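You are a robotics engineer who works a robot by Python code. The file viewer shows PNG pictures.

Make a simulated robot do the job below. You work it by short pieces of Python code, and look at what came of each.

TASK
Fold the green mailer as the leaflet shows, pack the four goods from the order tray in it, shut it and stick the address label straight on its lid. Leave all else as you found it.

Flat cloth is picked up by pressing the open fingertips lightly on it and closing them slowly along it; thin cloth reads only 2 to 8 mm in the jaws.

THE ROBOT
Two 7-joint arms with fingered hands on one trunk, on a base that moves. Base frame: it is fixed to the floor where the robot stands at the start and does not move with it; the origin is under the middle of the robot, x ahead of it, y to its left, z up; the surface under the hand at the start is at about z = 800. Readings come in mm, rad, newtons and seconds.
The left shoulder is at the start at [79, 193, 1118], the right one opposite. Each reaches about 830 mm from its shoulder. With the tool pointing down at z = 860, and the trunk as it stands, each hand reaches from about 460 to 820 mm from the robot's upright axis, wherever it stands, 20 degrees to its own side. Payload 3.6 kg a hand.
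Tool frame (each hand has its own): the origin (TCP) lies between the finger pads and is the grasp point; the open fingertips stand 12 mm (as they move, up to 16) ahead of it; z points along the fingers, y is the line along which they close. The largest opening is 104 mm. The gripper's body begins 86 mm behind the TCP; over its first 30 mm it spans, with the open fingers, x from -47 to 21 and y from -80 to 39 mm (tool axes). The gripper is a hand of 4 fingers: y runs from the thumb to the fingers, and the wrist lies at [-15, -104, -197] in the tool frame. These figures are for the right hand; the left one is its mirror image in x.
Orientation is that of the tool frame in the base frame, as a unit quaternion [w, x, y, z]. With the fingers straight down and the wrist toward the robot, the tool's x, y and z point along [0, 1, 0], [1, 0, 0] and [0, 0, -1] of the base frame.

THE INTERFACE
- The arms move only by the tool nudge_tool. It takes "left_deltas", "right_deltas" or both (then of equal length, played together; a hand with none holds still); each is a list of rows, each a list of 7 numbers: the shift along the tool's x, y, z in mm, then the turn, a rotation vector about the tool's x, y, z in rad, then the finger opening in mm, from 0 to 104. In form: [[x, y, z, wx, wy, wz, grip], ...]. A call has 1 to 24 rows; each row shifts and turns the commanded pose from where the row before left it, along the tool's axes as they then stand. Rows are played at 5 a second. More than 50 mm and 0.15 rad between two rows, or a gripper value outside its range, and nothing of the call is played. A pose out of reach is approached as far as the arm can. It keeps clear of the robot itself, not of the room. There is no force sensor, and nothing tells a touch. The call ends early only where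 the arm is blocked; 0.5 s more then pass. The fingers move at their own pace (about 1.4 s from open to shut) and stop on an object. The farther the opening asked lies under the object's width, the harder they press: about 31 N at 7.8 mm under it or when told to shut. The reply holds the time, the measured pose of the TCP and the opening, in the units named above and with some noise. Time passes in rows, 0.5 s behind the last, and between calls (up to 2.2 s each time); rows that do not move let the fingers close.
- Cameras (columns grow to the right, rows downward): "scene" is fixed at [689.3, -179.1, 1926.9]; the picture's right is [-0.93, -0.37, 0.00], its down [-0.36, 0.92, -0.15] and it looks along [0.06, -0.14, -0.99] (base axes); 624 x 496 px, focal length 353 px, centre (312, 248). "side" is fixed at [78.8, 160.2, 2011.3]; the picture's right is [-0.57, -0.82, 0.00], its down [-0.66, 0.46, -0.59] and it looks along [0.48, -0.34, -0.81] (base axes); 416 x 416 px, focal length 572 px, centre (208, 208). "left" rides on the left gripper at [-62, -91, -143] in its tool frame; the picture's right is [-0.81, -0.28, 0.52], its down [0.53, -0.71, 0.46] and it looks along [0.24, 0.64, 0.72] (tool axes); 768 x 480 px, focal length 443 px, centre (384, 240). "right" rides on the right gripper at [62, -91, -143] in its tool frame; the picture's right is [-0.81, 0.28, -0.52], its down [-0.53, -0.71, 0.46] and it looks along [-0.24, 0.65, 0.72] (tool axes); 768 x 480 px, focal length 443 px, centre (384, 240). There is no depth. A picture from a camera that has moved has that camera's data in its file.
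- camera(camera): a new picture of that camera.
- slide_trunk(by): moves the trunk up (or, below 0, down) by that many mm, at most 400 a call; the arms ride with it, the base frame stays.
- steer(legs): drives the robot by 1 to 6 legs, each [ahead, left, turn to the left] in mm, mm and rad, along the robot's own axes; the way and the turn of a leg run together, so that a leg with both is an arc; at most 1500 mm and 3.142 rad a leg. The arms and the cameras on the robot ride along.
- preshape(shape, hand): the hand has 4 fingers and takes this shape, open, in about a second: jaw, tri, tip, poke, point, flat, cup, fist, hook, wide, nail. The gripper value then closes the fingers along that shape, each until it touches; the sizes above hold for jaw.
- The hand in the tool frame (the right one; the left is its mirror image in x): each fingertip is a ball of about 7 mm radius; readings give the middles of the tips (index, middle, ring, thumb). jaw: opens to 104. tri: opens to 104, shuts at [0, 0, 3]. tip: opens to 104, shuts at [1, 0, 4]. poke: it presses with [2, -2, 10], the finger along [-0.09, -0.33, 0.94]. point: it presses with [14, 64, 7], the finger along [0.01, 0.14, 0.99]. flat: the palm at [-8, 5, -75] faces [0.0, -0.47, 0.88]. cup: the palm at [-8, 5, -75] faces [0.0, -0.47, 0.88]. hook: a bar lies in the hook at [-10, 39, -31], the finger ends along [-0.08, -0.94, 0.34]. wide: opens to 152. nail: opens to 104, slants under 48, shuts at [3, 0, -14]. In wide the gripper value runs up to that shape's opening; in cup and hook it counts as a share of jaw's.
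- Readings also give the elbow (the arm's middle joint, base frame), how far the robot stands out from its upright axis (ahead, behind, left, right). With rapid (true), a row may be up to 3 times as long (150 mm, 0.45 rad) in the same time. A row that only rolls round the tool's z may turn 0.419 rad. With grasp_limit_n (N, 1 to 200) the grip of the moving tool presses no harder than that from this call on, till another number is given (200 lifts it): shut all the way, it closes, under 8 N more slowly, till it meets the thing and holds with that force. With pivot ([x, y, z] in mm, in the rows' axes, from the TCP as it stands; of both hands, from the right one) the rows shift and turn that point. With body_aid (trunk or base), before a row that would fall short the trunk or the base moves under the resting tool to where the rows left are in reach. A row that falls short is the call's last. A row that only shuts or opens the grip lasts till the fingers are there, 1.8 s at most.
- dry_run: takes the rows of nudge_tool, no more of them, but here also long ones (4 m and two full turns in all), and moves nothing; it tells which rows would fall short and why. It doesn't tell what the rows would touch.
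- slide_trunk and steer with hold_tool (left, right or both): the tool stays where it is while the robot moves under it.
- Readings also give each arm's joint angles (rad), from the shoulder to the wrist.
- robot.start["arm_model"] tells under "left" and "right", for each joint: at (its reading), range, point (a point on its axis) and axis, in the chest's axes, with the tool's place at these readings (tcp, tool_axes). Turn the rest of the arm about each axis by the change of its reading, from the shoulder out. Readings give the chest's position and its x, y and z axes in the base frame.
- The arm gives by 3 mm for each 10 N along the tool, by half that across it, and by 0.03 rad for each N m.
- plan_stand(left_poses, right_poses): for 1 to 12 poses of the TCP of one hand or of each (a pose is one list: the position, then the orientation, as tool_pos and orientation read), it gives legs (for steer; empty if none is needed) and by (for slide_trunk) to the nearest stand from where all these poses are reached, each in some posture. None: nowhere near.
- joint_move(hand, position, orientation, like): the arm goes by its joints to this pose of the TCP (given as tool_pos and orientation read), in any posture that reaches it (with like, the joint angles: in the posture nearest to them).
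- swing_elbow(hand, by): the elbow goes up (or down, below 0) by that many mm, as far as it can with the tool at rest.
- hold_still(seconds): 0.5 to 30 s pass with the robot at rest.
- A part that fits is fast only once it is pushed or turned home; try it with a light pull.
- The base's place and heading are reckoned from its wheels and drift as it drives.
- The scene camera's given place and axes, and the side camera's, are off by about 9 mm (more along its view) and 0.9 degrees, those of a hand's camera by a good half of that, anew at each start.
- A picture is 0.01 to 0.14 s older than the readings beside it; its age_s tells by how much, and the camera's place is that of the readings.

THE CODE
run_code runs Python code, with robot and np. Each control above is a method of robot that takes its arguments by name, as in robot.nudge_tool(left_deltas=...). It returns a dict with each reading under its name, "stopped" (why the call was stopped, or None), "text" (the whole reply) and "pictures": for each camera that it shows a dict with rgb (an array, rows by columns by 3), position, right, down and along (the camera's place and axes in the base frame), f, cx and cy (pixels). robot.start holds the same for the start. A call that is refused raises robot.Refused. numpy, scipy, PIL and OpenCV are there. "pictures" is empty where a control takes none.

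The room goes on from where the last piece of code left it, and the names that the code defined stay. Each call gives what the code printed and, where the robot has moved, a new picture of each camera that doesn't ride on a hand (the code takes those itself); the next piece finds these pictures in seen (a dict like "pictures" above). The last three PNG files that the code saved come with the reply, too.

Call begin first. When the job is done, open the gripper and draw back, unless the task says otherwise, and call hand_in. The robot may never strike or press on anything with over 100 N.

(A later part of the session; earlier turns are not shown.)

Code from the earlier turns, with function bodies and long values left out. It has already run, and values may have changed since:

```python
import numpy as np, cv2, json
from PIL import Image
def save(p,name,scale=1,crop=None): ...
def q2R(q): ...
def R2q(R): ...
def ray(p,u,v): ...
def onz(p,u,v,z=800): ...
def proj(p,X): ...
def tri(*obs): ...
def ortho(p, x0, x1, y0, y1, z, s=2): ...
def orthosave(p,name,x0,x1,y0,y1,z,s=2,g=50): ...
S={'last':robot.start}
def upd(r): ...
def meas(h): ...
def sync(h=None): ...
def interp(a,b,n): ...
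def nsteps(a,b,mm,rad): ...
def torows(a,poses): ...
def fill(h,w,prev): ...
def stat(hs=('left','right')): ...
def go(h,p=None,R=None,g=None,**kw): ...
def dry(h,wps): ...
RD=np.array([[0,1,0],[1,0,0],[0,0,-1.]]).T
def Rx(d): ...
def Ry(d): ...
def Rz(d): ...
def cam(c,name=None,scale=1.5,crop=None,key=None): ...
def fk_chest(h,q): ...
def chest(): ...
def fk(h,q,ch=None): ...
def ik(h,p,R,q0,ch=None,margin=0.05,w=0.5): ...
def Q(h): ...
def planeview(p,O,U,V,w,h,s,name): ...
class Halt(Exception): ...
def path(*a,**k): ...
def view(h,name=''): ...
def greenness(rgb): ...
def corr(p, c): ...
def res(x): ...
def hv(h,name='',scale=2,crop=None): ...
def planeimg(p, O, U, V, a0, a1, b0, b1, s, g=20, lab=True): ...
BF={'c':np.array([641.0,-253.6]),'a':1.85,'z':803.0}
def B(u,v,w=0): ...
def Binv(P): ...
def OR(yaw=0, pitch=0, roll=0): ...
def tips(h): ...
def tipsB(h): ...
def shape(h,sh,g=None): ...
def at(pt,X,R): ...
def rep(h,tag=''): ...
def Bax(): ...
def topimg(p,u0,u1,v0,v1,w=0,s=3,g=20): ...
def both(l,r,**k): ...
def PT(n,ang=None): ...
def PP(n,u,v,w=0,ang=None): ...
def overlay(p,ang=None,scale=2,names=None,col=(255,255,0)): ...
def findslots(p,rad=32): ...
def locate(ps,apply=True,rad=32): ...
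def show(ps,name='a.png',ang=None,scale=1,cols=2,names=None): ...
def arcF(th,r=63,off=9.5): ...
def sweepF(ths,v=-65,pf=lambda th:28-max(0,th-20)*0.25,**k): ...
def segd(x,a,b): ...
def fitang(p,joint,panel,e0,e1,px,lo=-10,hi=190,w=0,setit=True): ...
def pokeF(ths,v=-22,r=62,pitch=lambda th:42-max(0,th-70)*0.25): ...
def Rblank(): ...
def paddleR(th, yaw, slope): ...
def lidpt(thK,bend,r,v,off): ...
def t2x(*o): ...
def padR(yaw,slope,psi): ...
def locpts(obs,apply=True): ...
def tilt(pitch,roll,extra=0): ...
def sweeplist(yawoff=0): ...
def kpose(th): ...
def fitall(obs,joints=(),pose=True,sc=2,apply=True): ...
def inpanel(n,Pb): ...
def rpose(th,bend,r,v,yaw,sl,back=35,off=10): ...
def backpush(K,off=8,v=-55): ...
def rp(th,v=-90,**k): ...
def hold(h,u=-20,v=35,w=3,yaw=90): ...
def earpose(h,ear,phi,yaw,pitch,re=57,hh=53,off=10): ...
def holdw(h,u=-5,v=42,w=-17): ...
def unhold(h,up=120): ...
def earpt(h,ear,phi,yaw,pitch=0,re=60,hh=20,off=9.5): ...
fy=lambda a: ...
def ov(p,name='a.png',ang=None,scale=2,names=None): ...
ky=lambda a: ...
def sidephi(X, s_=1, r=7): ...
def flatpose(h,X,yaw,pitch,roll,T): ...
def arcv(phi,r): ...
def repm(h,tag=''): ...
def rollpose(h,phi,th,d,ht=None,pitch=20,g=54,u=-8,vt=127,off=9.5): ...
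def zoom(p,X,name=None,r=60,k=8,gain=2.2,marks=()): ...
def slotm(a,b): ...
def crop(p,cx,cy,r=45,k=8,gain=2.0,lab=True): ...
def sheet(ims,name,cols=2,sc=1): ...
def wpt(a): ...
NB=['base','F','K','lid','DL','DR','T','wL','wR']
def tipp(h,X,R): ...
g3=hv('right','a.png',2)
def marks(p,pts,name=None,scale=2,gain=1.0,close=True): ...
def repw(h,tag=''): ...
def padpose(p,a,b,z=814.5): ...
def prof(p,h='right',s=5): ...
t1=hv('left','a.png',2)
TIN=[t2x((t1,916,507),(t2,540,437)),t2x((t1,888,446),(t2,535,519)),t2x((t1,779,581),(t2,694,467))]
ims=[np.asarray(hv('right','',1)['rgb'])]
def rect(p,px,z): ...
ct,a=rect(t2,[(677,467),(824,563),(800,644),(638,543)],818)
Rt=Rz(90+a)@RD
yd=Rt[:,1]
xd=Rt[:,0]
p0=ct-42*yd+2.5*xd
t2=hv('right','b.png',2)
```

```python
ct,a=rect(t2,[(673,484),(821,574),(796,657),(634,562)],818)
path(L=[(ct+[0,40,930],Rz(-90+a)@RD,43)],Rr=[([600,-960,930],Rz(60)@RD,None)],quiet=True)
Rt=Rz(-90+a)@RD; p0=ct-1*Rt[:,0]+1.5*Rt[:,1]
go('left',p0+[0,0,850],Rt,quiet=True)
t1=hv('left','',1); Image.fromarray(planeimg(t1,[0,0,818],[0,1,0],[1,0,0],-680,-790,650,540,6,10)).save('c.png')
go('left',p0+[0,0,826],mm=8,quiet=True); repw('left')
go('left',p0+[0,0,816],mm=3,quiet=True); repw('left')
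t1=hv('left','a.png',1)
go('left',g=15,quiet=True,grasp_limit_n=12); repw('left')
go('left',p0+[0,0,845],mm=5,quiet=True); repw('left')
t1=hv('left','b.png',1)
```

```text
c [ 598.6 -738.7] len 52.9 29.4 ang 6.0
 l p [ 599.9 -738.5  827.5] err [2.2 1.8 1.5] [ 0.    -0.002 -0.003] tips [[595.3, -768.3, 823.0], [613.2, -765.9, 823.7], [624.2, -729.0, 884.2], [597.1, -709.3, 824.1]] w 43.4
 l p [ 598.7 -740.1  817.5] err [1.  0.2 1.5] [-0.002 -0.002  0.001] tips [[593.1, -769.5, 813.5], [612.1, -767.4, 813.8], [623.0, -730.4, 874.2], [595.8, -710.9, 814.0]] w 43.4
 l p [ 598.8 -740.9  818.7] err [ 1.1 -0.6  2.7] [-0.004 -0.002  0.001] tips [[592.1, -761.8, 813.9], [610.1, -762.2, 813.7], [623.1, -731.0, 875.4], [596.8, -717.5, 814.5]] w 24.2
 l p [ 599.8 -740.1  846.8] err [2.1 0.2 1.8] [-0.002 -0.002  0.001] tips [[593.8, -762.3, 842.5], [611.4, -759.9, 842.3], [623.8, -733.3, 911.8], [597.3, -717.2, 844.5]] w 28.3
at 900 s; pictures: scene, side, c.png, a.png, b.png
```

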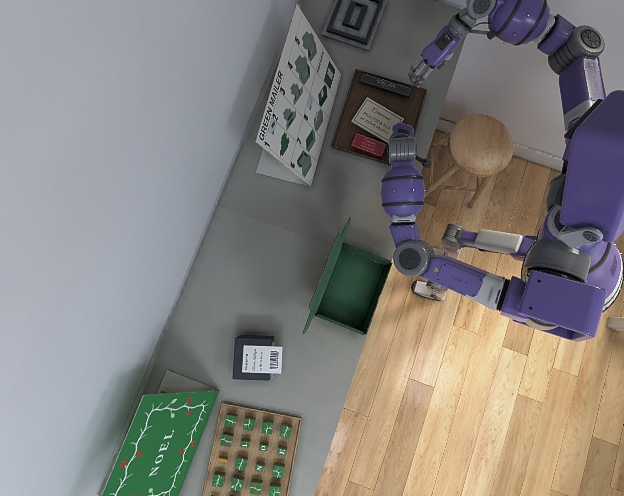

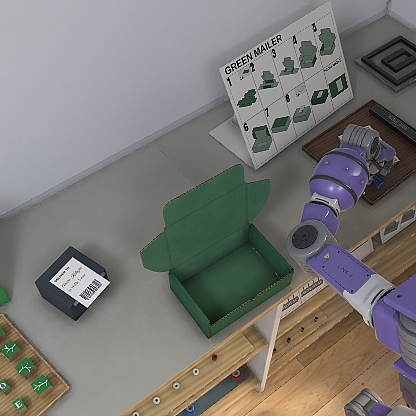

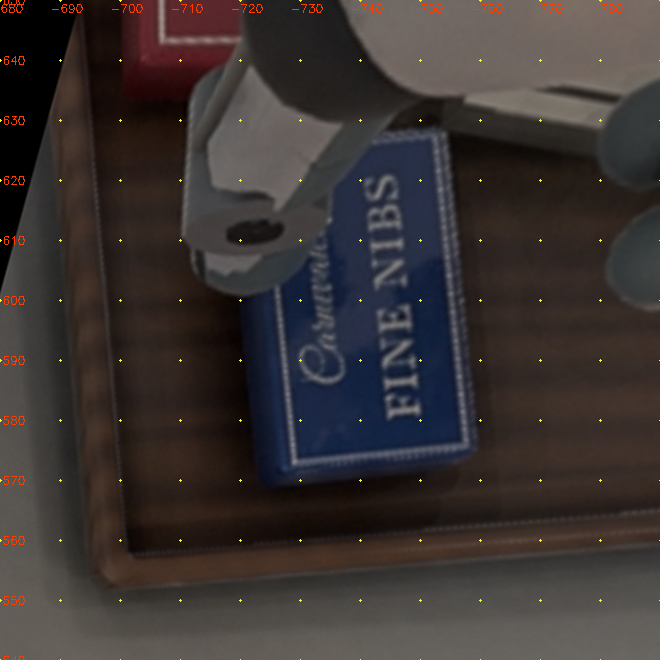

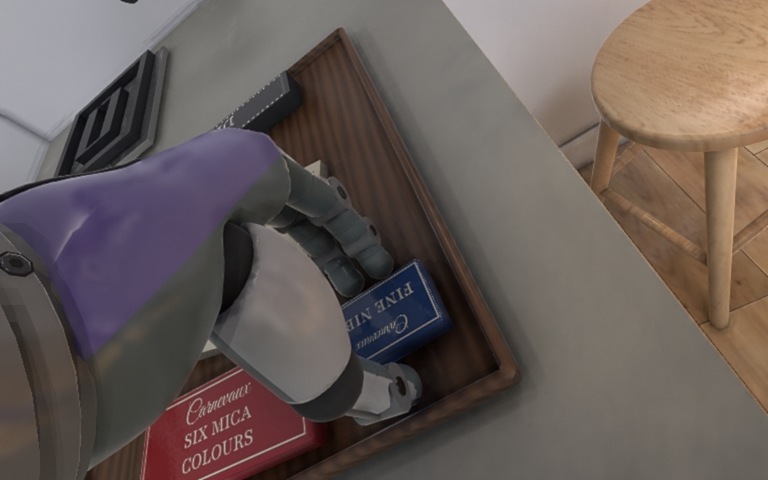

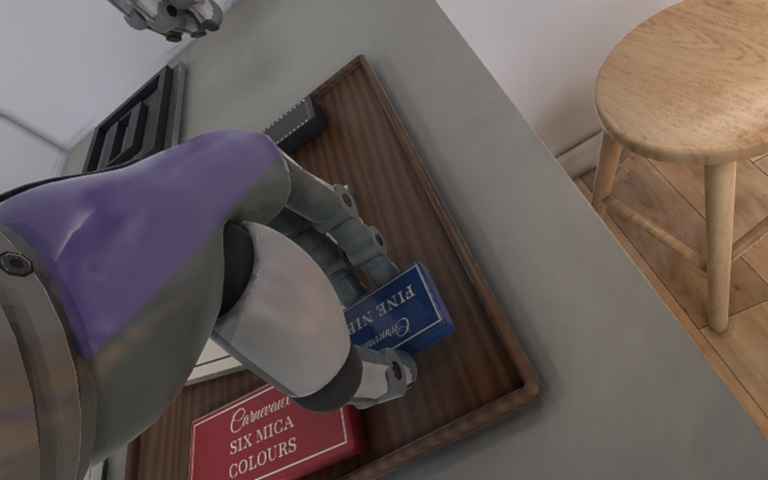

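```python
go('left',p0+[-10,20,930],quiet=True)
wp=[([545,-480,935],Rz(-75)@RD,None),(B(-10,-42,125),OR(-75,0),None)]
dry('left',wp+[(B(-5,-42,12),OR(-75,0),None)])
path(L=wp,quiet=True); repw('left')
pl=hv('left','',1); ov(pl,'a.png',names=NB)
```

```text
every row is in reach
left fingertips at the last pose, as now bent (base frame): [[566.0, -319.0, 812.0], [583.0, -314.0, 812.0], [592.0, -286.0, 881.0], [563.0, -274.0, 813.0]]
 l p [ 561.8 -295.4  928.5] err [-1.7  1.6  0.5] [-0.002 -0.002 -0.   ] tips [[559.3, -318.2, 924.2], [576.3, -313.2, 924.0], [584.5, -285.0, 993.5], [555.8, -273.2, 926.1]] w 28.3
at 905 s; pictures: scene, side, a.png
```

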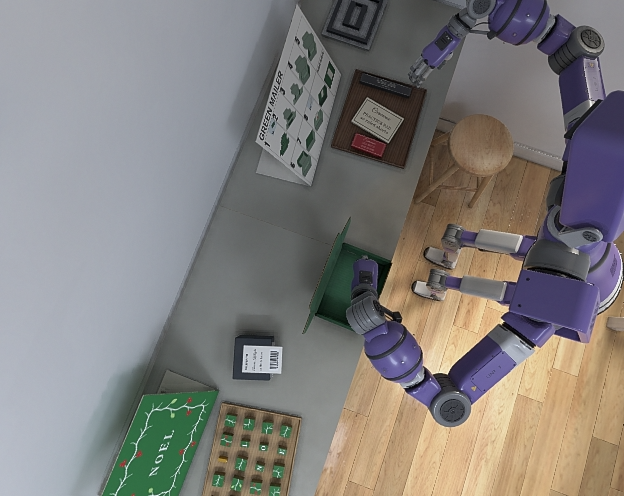

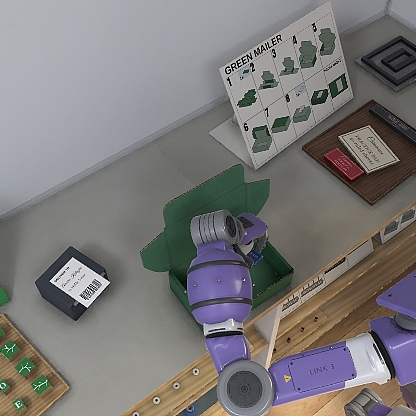

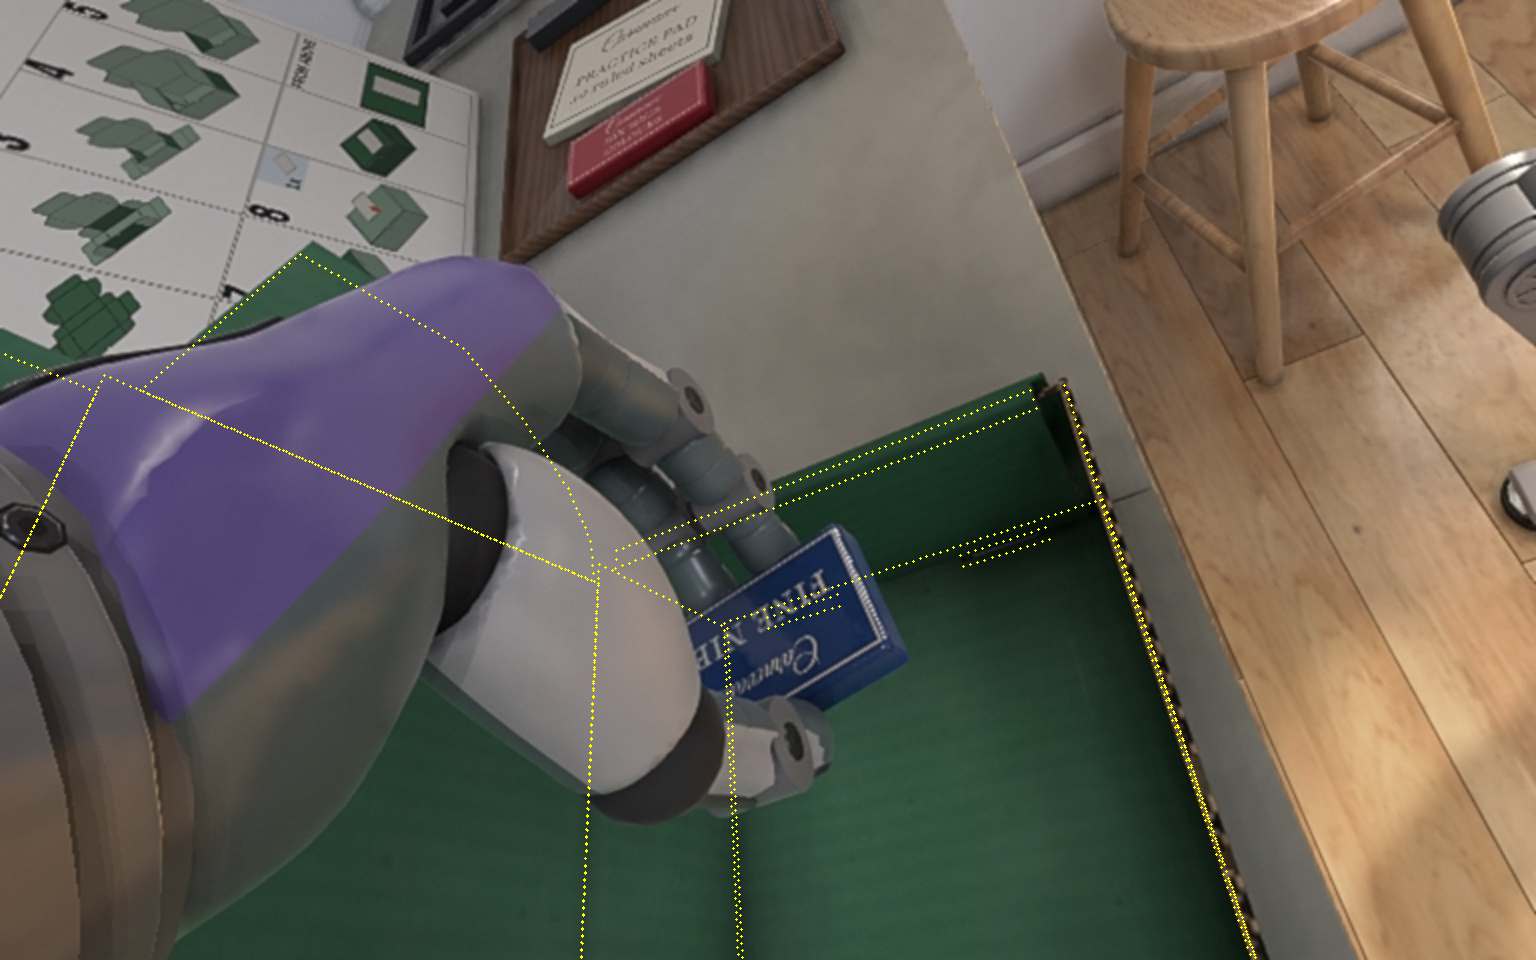

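```python
BF['c']=BF['c']+[-0.5,-2]
go('left',B(-3,-48,40),OR(-80,0),quiet=True)
go('left',B(-3,-48,10),mm=5,quiet=True); repm('left')
go('left',g=46,quiet=True)
go('left',B(-3,-48,130),mm=20,quiet=True)
pl=hv('left','a.png',1)
path(L=[([520,-380,960],Rz(-70)@RD,None)],Rr=[([670,-800,900],Rz(80)@RD,None)],quiet=True)
t2=hv('right','b.png',2)
```

```text
l err [ 1.6 -0.   1.4] [-0.002  0.004  0.001] tips [[-6.0, -71.0, 7.0], [11.0, -67.0, 7.0], [22.0, -40.0, 76.0], [-6.0, -25.0, 9.0]] w 28.6
at 913 s; pictures: scene, side, a.png, b.png
```

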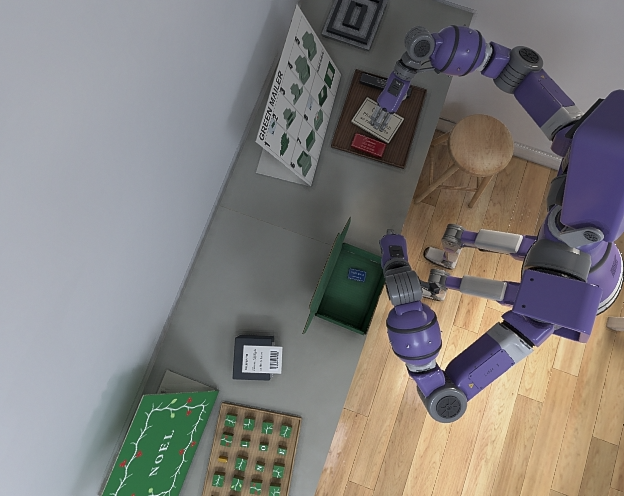

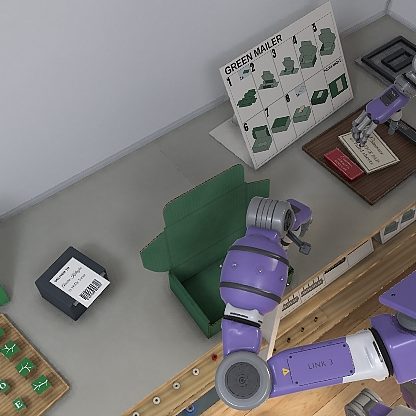

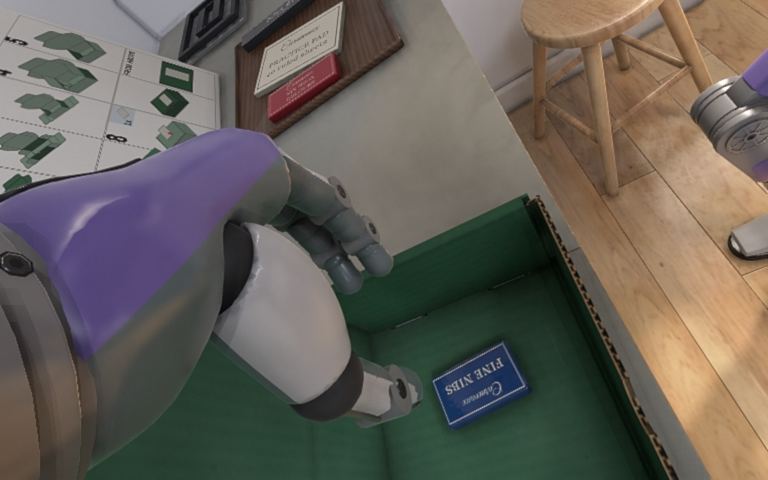

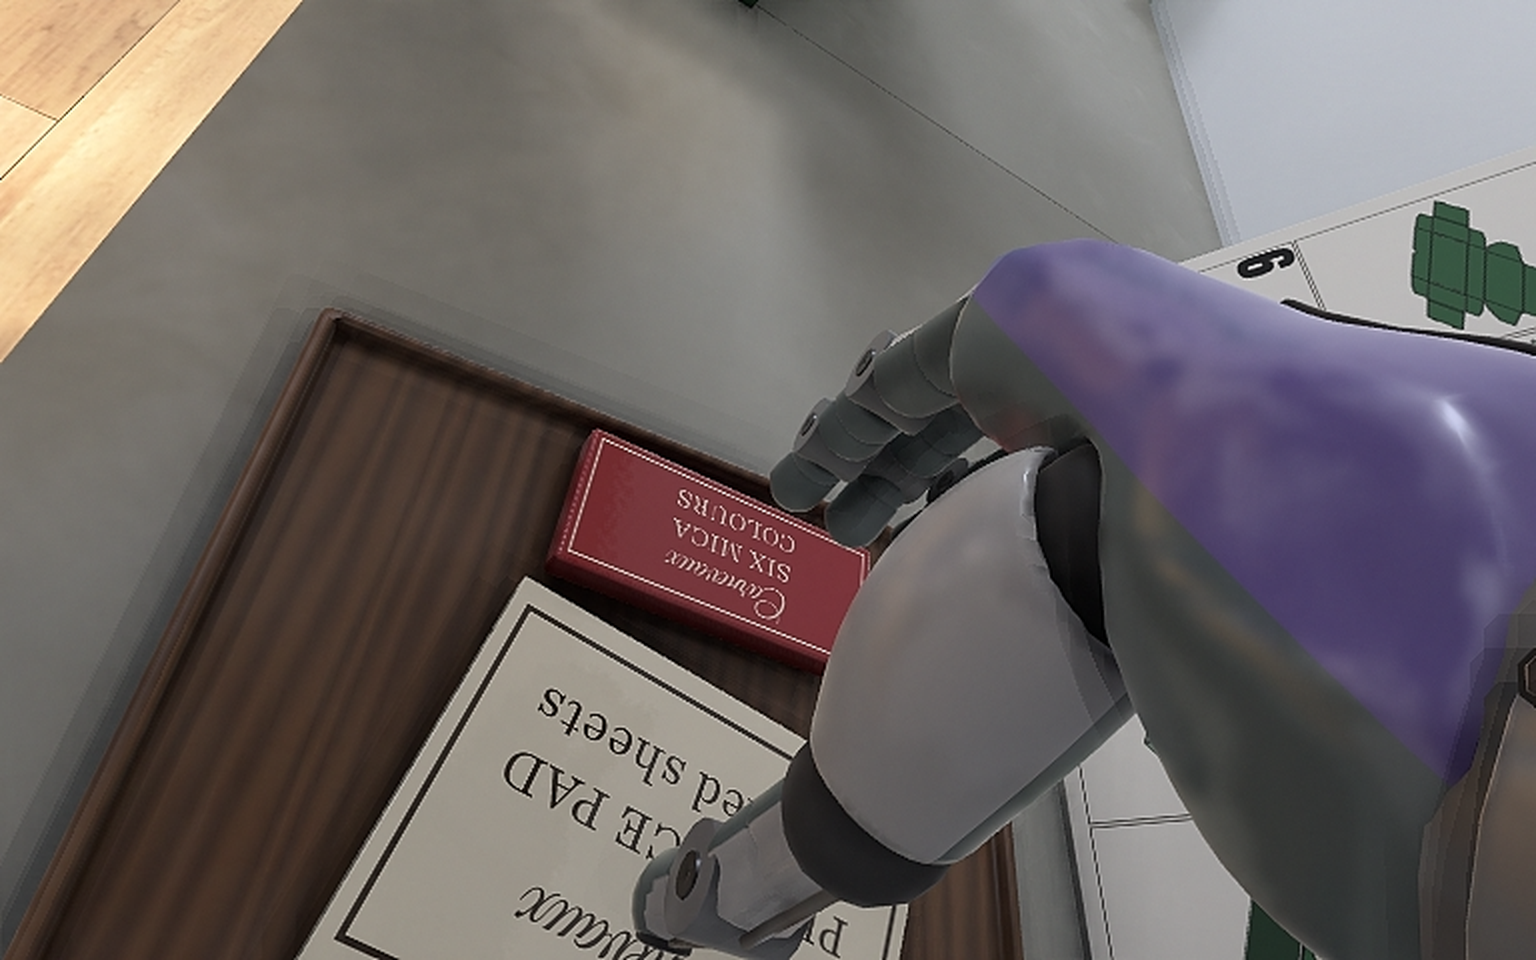

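```python
C=[onz(t2,a/2,b/2,819)[:2] for a,b in [(604,436),(865,555),(569,549)]]
cr=np.r_[(C[1]+C[2])/2,0]; l=C[1]-C[0]; a=np.degrees(np.arctan2(l[1],l[0])); print(cr,a,np.linalg.norm(l),np.linalg.norm(C[2]-C[0]))
Rt=Rz(a)@RD
go('right',cr+[-20,-20,880],Rz(20)@RD,quiet=True)
shape('right','wide',130)
go('right',cr+[0,2,850],Rt,quiet=True)
t2=hv('right','a.png',1)
go('right',cr+[0,2,812],mm=6,quiet=True); repw('right')
path(Rr=[(cr+[0,2,813],None,120),(cr+[0,2,814],None,112)],quiet=True,grasp_limit_n=6); go('right',g=104,quiet=True); repw('right')
go('right',cr+[-3,-16,814.5],mm=3,quiet=True); repw('right')
t2=hv('right','b.png',1)
go('right',g=128,quiet=True,grasp_limit_n=20); go('right',cr+[-3,-16,880],mm=10,quiet=True)
go('right',[670,-815,900],Rz(80)@RD,quiet=True)
t2=hv('right','c.png',2)
```

```text
[ 691.813 -724.691    0.   ] 0.3456512100633095 102.99021606636266 43.02836273651573
 r p [ 694.7 -722.   811.7] err [ 2.9  0.7 -0.3] [0.003 0.    0.001] tips [[765.8, -715.7, 816.9], [767.1, -732.4, 815.9], [767.7, -749.0, 819.3], [621.0, -721.9, 817.6]] w 130.3
 r p [ 693.9 -723.2  814.7] err [ 2.1 -0.5  0.7] [ 0.004 -0.001 -0.   ] tips [[754.6, -716.7, 813.4], [757.9, -734.1, 813.6], [755.6, -749.8, 814.4], [633.4, -723.4, 814.0]] w 113.9
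 r p [ 690.9 -739.8  816.1] err [2.1 0.9 1.6] [ 0.004 -0.001 -0.   ] tips [[751.6, -733.3, 814.8], [753.4, -749.4, 814.6], [751.4, -766.7, 816.4], [630.4, -740.0, 815.4]] w 110.2
at 930 s; pictures: scene, side, a.png, b.png, c.png
```

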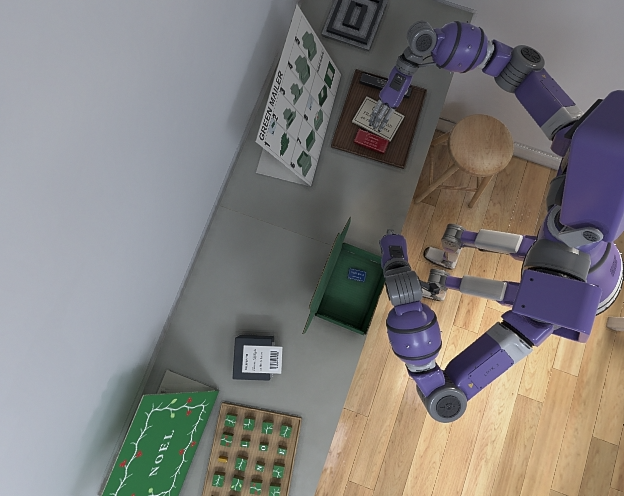

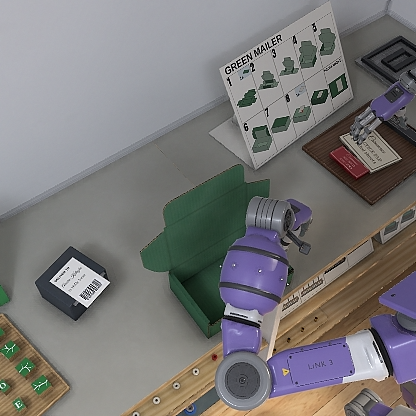

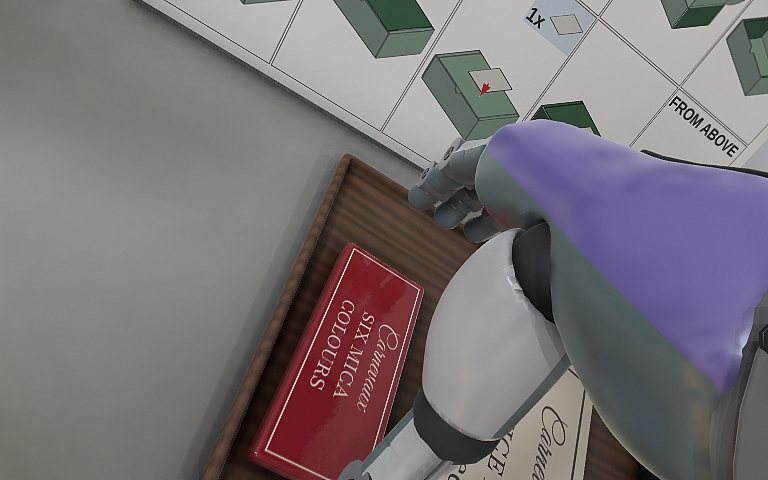

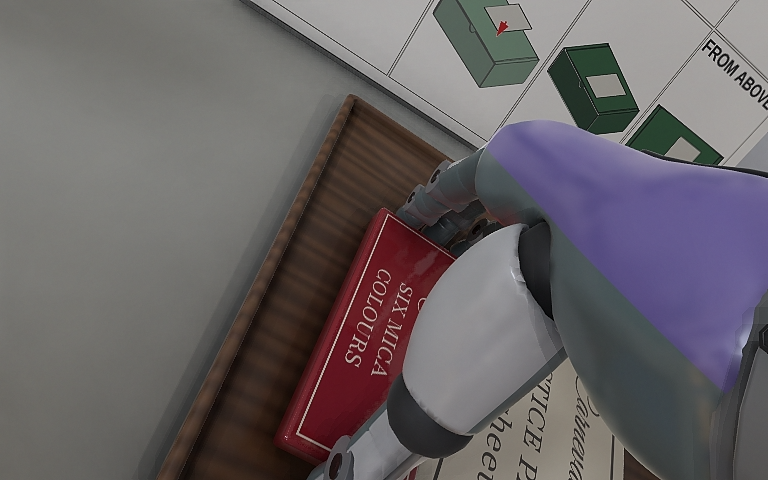

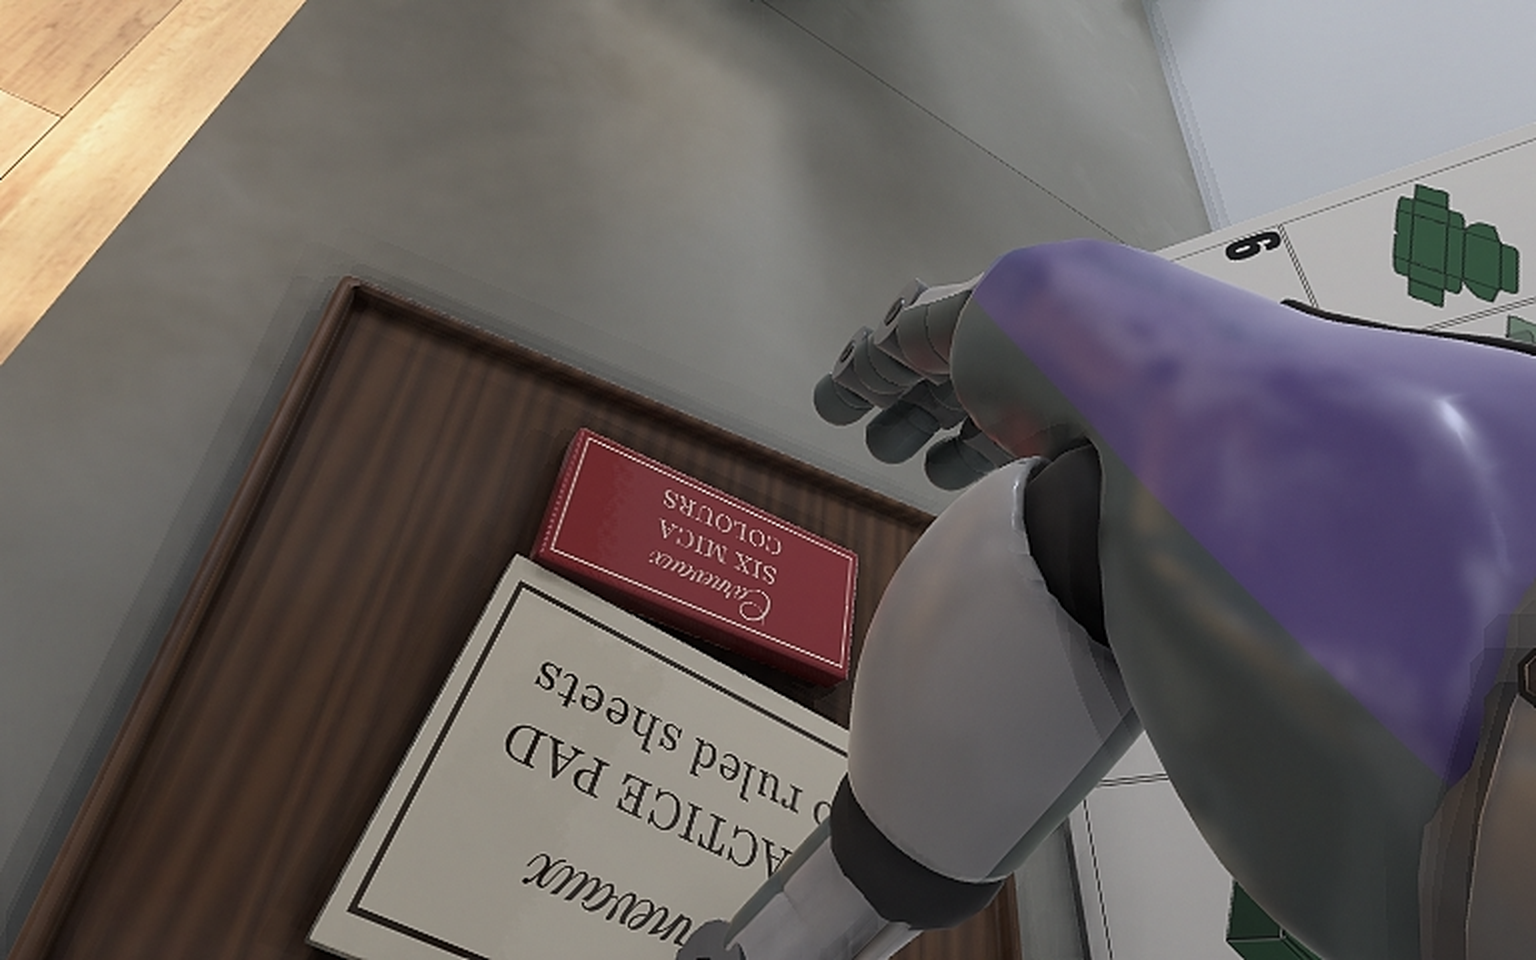

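```python
cr,ar=rect(t2,[(588,433),(852,554),(842,667),(552,550)],819)
c,yw=padpose(t2,(518,553),(308,940),813.8)
shape('right','jaw',24)
Rp=Rz(yw)@RD; p0=np.r_[c,0]+15*Rp[:,1]+3*Rp[:,0]
go('right',p0+[0,0,840],Rp,quiet=True); go('right',p0+[0,0,822],mm=4,quiet=True); repw('right')
go('right',p0+[0,-38,822],mm=4,quiet=True); repw('right')
go('right',p0+[0,-38,860],mm=10,quiet=True)
go('right',[670,-815,900],Rz(80)@RD,60,quiet=True)
t2=hv('right','a.png',2)
```

```text
c [ 687.9 -742.5] len 102.6 44.1 ang 0.3
w 105.2 c [ 695.2 -828.5] yaw 82.6
 r p [ 698.2 -813.4  826.7] err [ 4.  -0.1  4.7] [0.004 0.004 0.002] tips [[694.9, -793.5, 823.9], [711.9, -795.0, 823.5], [727.5, -797.2, 827.1], [695.8, -833.4, 824.0]] w 25.5
 r p [ 696.2 -849.8  825.5] err [2.  1.5 3.5] [ 0.004  0.004 -0.   ] tips [[693.6, -830.4, 821.4], [709.9, -831.4, 822.3], [725.5, -833.7, 825.9], [694.1, -868.6, 822.3]] w 26.2
at 939 s; pictures: scene, side, a.png
```

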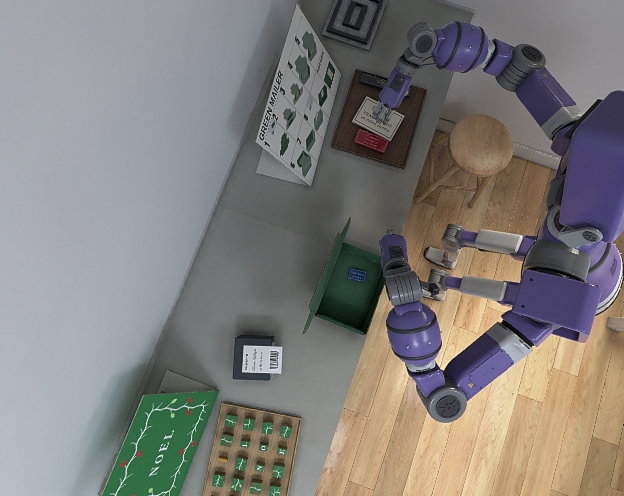

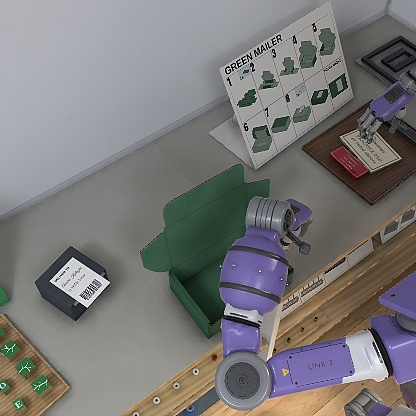

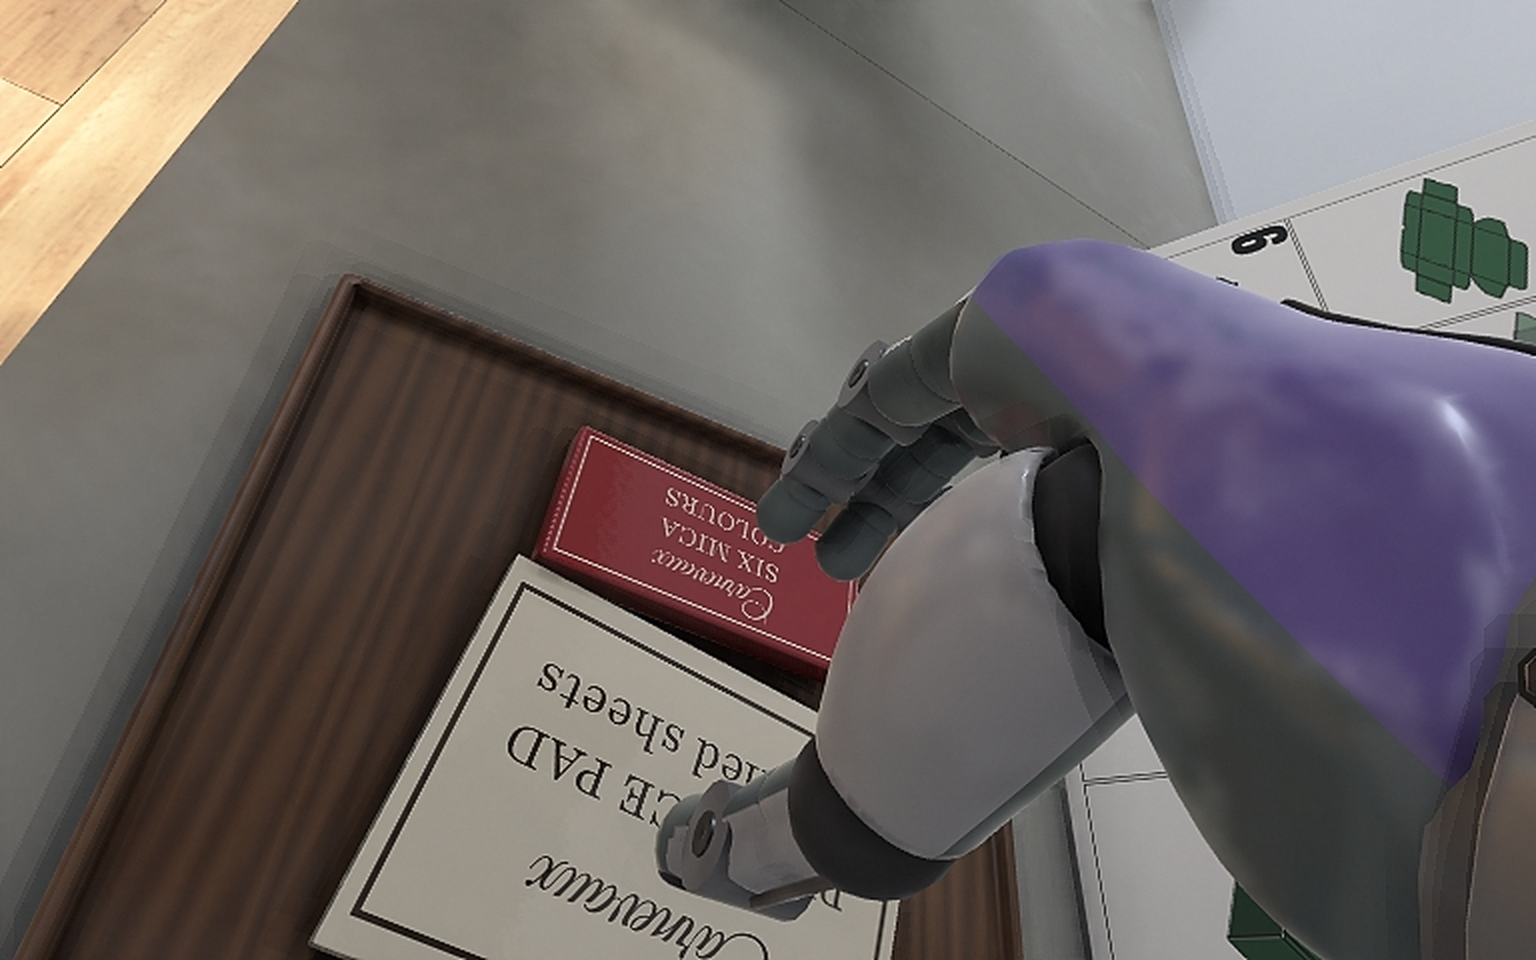

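```python
Rt=Rz(0.3)@RD
go('right',cr+[-20,-20,880],Rz(20)@RD,quiet=True)
shape('right','wide',126)
go('right',cr+[-2,1,850],Rt,quiet=True)
go('right',cr+[-2,1,812],mm=6,quiet=True); repw('right')
path(Rr=[(cr+[-2,1,813],None,118),(cr+[-2,1,813.5],None,112)],quiet=True,grasp_limit_n=8); go('right',g=104,quiet=True); repw('right')
go('right',cr+[-2,-24,814],mm=3,quiet=True); repw('right')
go('right',cr+[-4,0,814],mm=3,quiet=True); repw('right')
t2=hv('right','b.png',1)
go('right',cr+[-4,0,821],mm=2,quiet=True); repw('right')
t2=hv('right','c.png',1)
```

```text
r p [ 687.4 -741.7  814.3] err [ 1.5 -0.2  2.3] [ 0.006  0.003 -0.002] tips [[757.7, -735.8, 818.3], [757.6, -752.4, 816.4], [758.9, -767.9, 820.0], [616.9, -742.3, 819.9]] w 125.5
 r p [ 690.1 -740.2  815.2] err [4.2 1.3 1.7] [ 0.006  0.    -0.002] tips [[752.0, -733.7, 813.7], [752.0, -751.4, 814.2], [751.8, -767.2, 816.0], [630.8, -740.0, 814.0]] w 112.6
 r p [ 687.7 -767.6  814.5] err [ 1.8 -1.1  0.5] [ 0.006  0.    -0.002] tips [[749.6, -761.1, 813.0], [749.6, -778.8, 813.5], [748.7, -794.5, 816.1], [627.9, -767.8, 813.2]] w 111.2
 r p [ 686.8 -743.1  815.4] err [ 2.9 -0.6  1.4] [ 0.006 -0.003 -0.002] tips [[748.7, -736.6, 814.1], [748.6, -753.6, 813.7], [747.8, -770.0, 817.2], [627.0, -743.3, 813.9]] w 110.7
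 r p [ 688.  -743.   821.9] err [ 4.1 -0.5  0.9] [ 0.007  0.001 -0.002] tips [[748.4, -735.6, 821.5], [749.8, -753.5, 819.9], [749.0, -769.9, 823.4], [628.2, -743.2, 820.7]] w 110.7
at 955 s; pictures: scene, side, b.png, c.png
```

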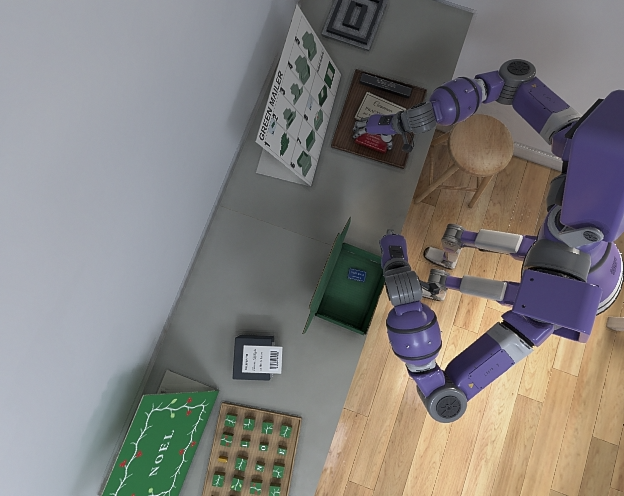

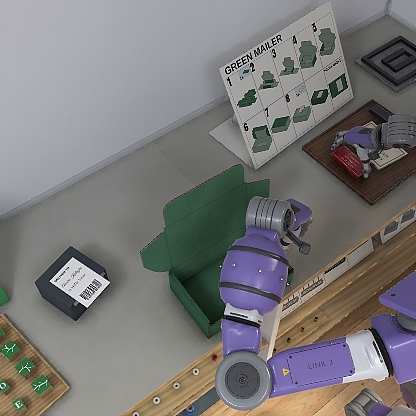

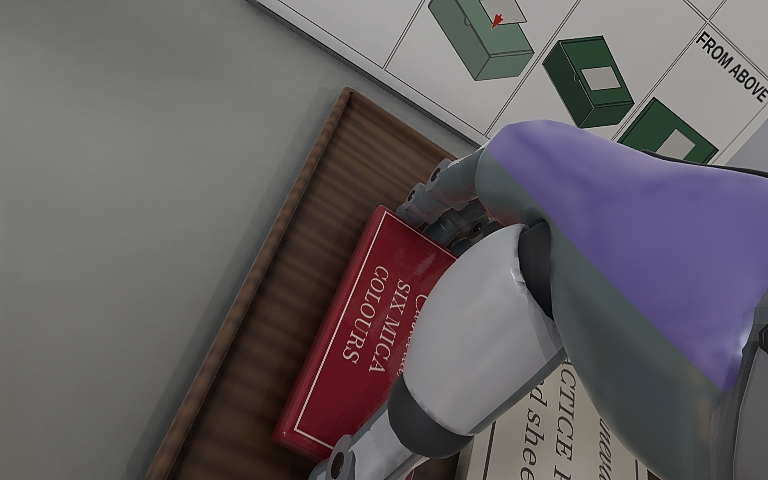

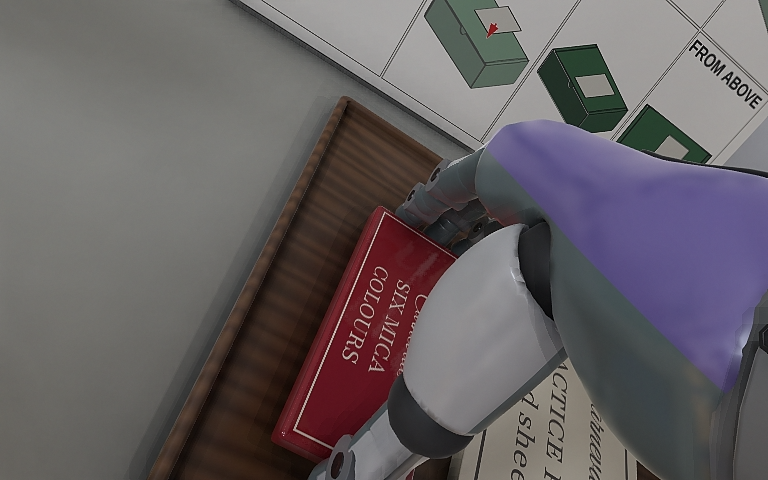

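```python
go('right',[647,-741,821],mm=8,quiet=True); go('right',[647,-741,814],mm=3,quiet=True); repw('right')
go('right',g=120,quiet=True,grasp_limit_n=20); go('right',[647,-741,880],mm=10,quiet=True)
go('right',[640,-815,900],Rz(75)@RD,quiet=True)
t2=hv('right','a.png',2)
```

```text
r p [ 650.3 -742.8  816.3] err [ 3.3 -1.8  2.3] [ 0.007  0.001 -0.002] tips [[710.6, -736.6, 816.0], [710.8, -753.6, 814.3], [711.0, -769.3, 816.0], [590.5, -742.8, 816.4]] w 110.2
at 963 s; pictures: scene, side, a.png
```

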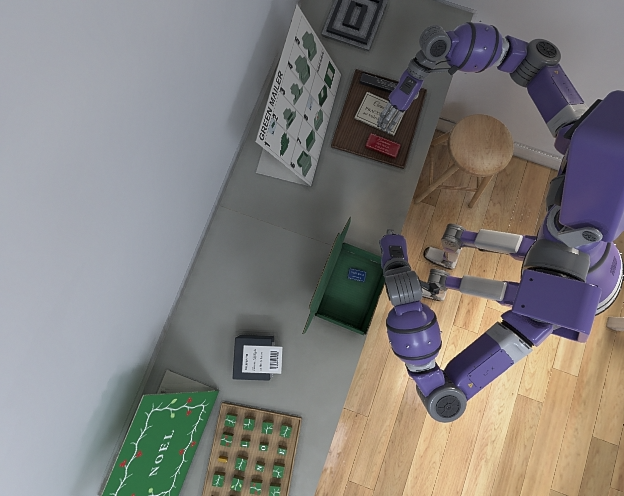

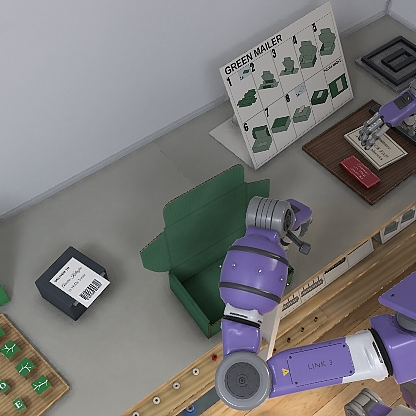

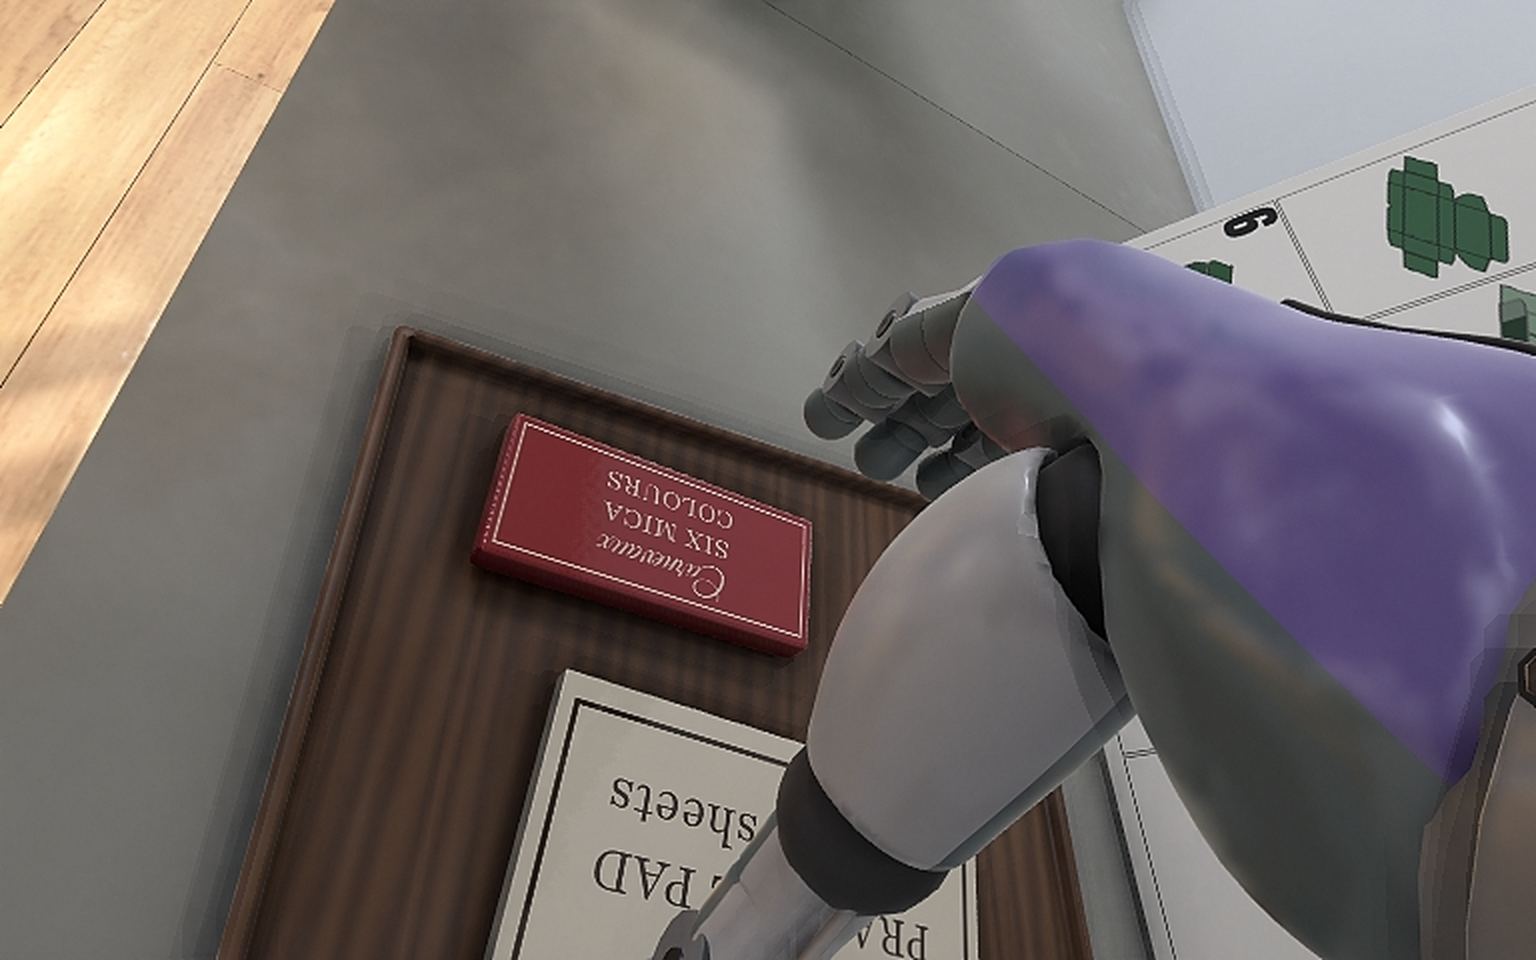

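```python
cr,ar=rect(t2,[(526,420),(806,525),(801,639),(491,539)],819)
Rt=Rz(-90+ar)@RD; p0=cr-4*Rt[:,0]+1*Rt[:,1]
shape('left','jaw',60)
path(L=[(p0+[-20,60,930],Rt,None)],Rr=[([600,-980,930],Rz(60)@RD,None)],quiet=True)
go('left',p0+[0,0,850],Rt,quiet=True)
go('left',p0+[0,0,827],mm=8,quiet=True); repw('left')
go('left',p0+[0,0,816],mm=3,quiet=True); repw('left')
go('left',g=30,quiet=True,grasp_limit_n=14); repw('left')
go('left',p0+[0,0,850],mm=5,quiet=True); repw('left')
t1=hv('left','b.png',1)
assert S['last']['left_width']>38
go('left',p0+[-30,20,930],quiet=True)
path(L=[([555,-480,940],Rz(-80)@RD,None),(B(-10,30,125),OR(-85,0),None)],quiet=True); repw('left')
pl=hv('left','',1); ov(pl,'a.png',names=NB)
```

```text
c [ 647.1 -741.4] len 102.7 43.3 ang -0.4
 l p [ 642.2 -741.   828.2] err [-0.9  1.4  1.2] [ 0.004  0.002 -0.   ] tips [[635.2, -778.0, 824.3], [653.1, -777.7, 823.6], [669.3, -779.5, 828.4], [642.6, -702.5, 825.6]] w 59.8
 l p [ 642.9 -742.1  818.9] err [-0.2  0.3  2.9] [0.    0.002 0.002] tips [[636.0, -779.2, 815.1], [653.9, -778.8, 814.5], [670.1, -780.6, 819.2], [643.2, -703.6, 816.1]] w 59.8
 l p [ 642.9 -742.4  818.7] err [-0.2  0.   2.7] [0.002 0.002 0.002] tips [[636.5, -771.0, 814.6], [653.5, -771.3, 814.3], [670.9, -771.8, 818.6], [642.3, -711.6, 815.8]] w 43.4
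 l p [ 643.9 -740.7  851.5] err [0.8 1.7 1.5] [0.002 0.002 0.002] tips [[637.5, -769.3, 847.4], [654.5, -769.6, 847.1], [671.9, -770.1, 851.4], [644.6, -709.4, 848.9]] w 43.2
 l p [ 563.6 -226.4  931.6] err [0.5 0.6 3.6] [0.    0.    0.002] tips [[559.8, -255.0, 927.8], [576.9, -254.1, 927.3], [594.3, -253.0, 931.6], [561.3, -195.2, 928.9]] w 43.7
at 980 s; pictures: scene, side, b.png, a.png
```

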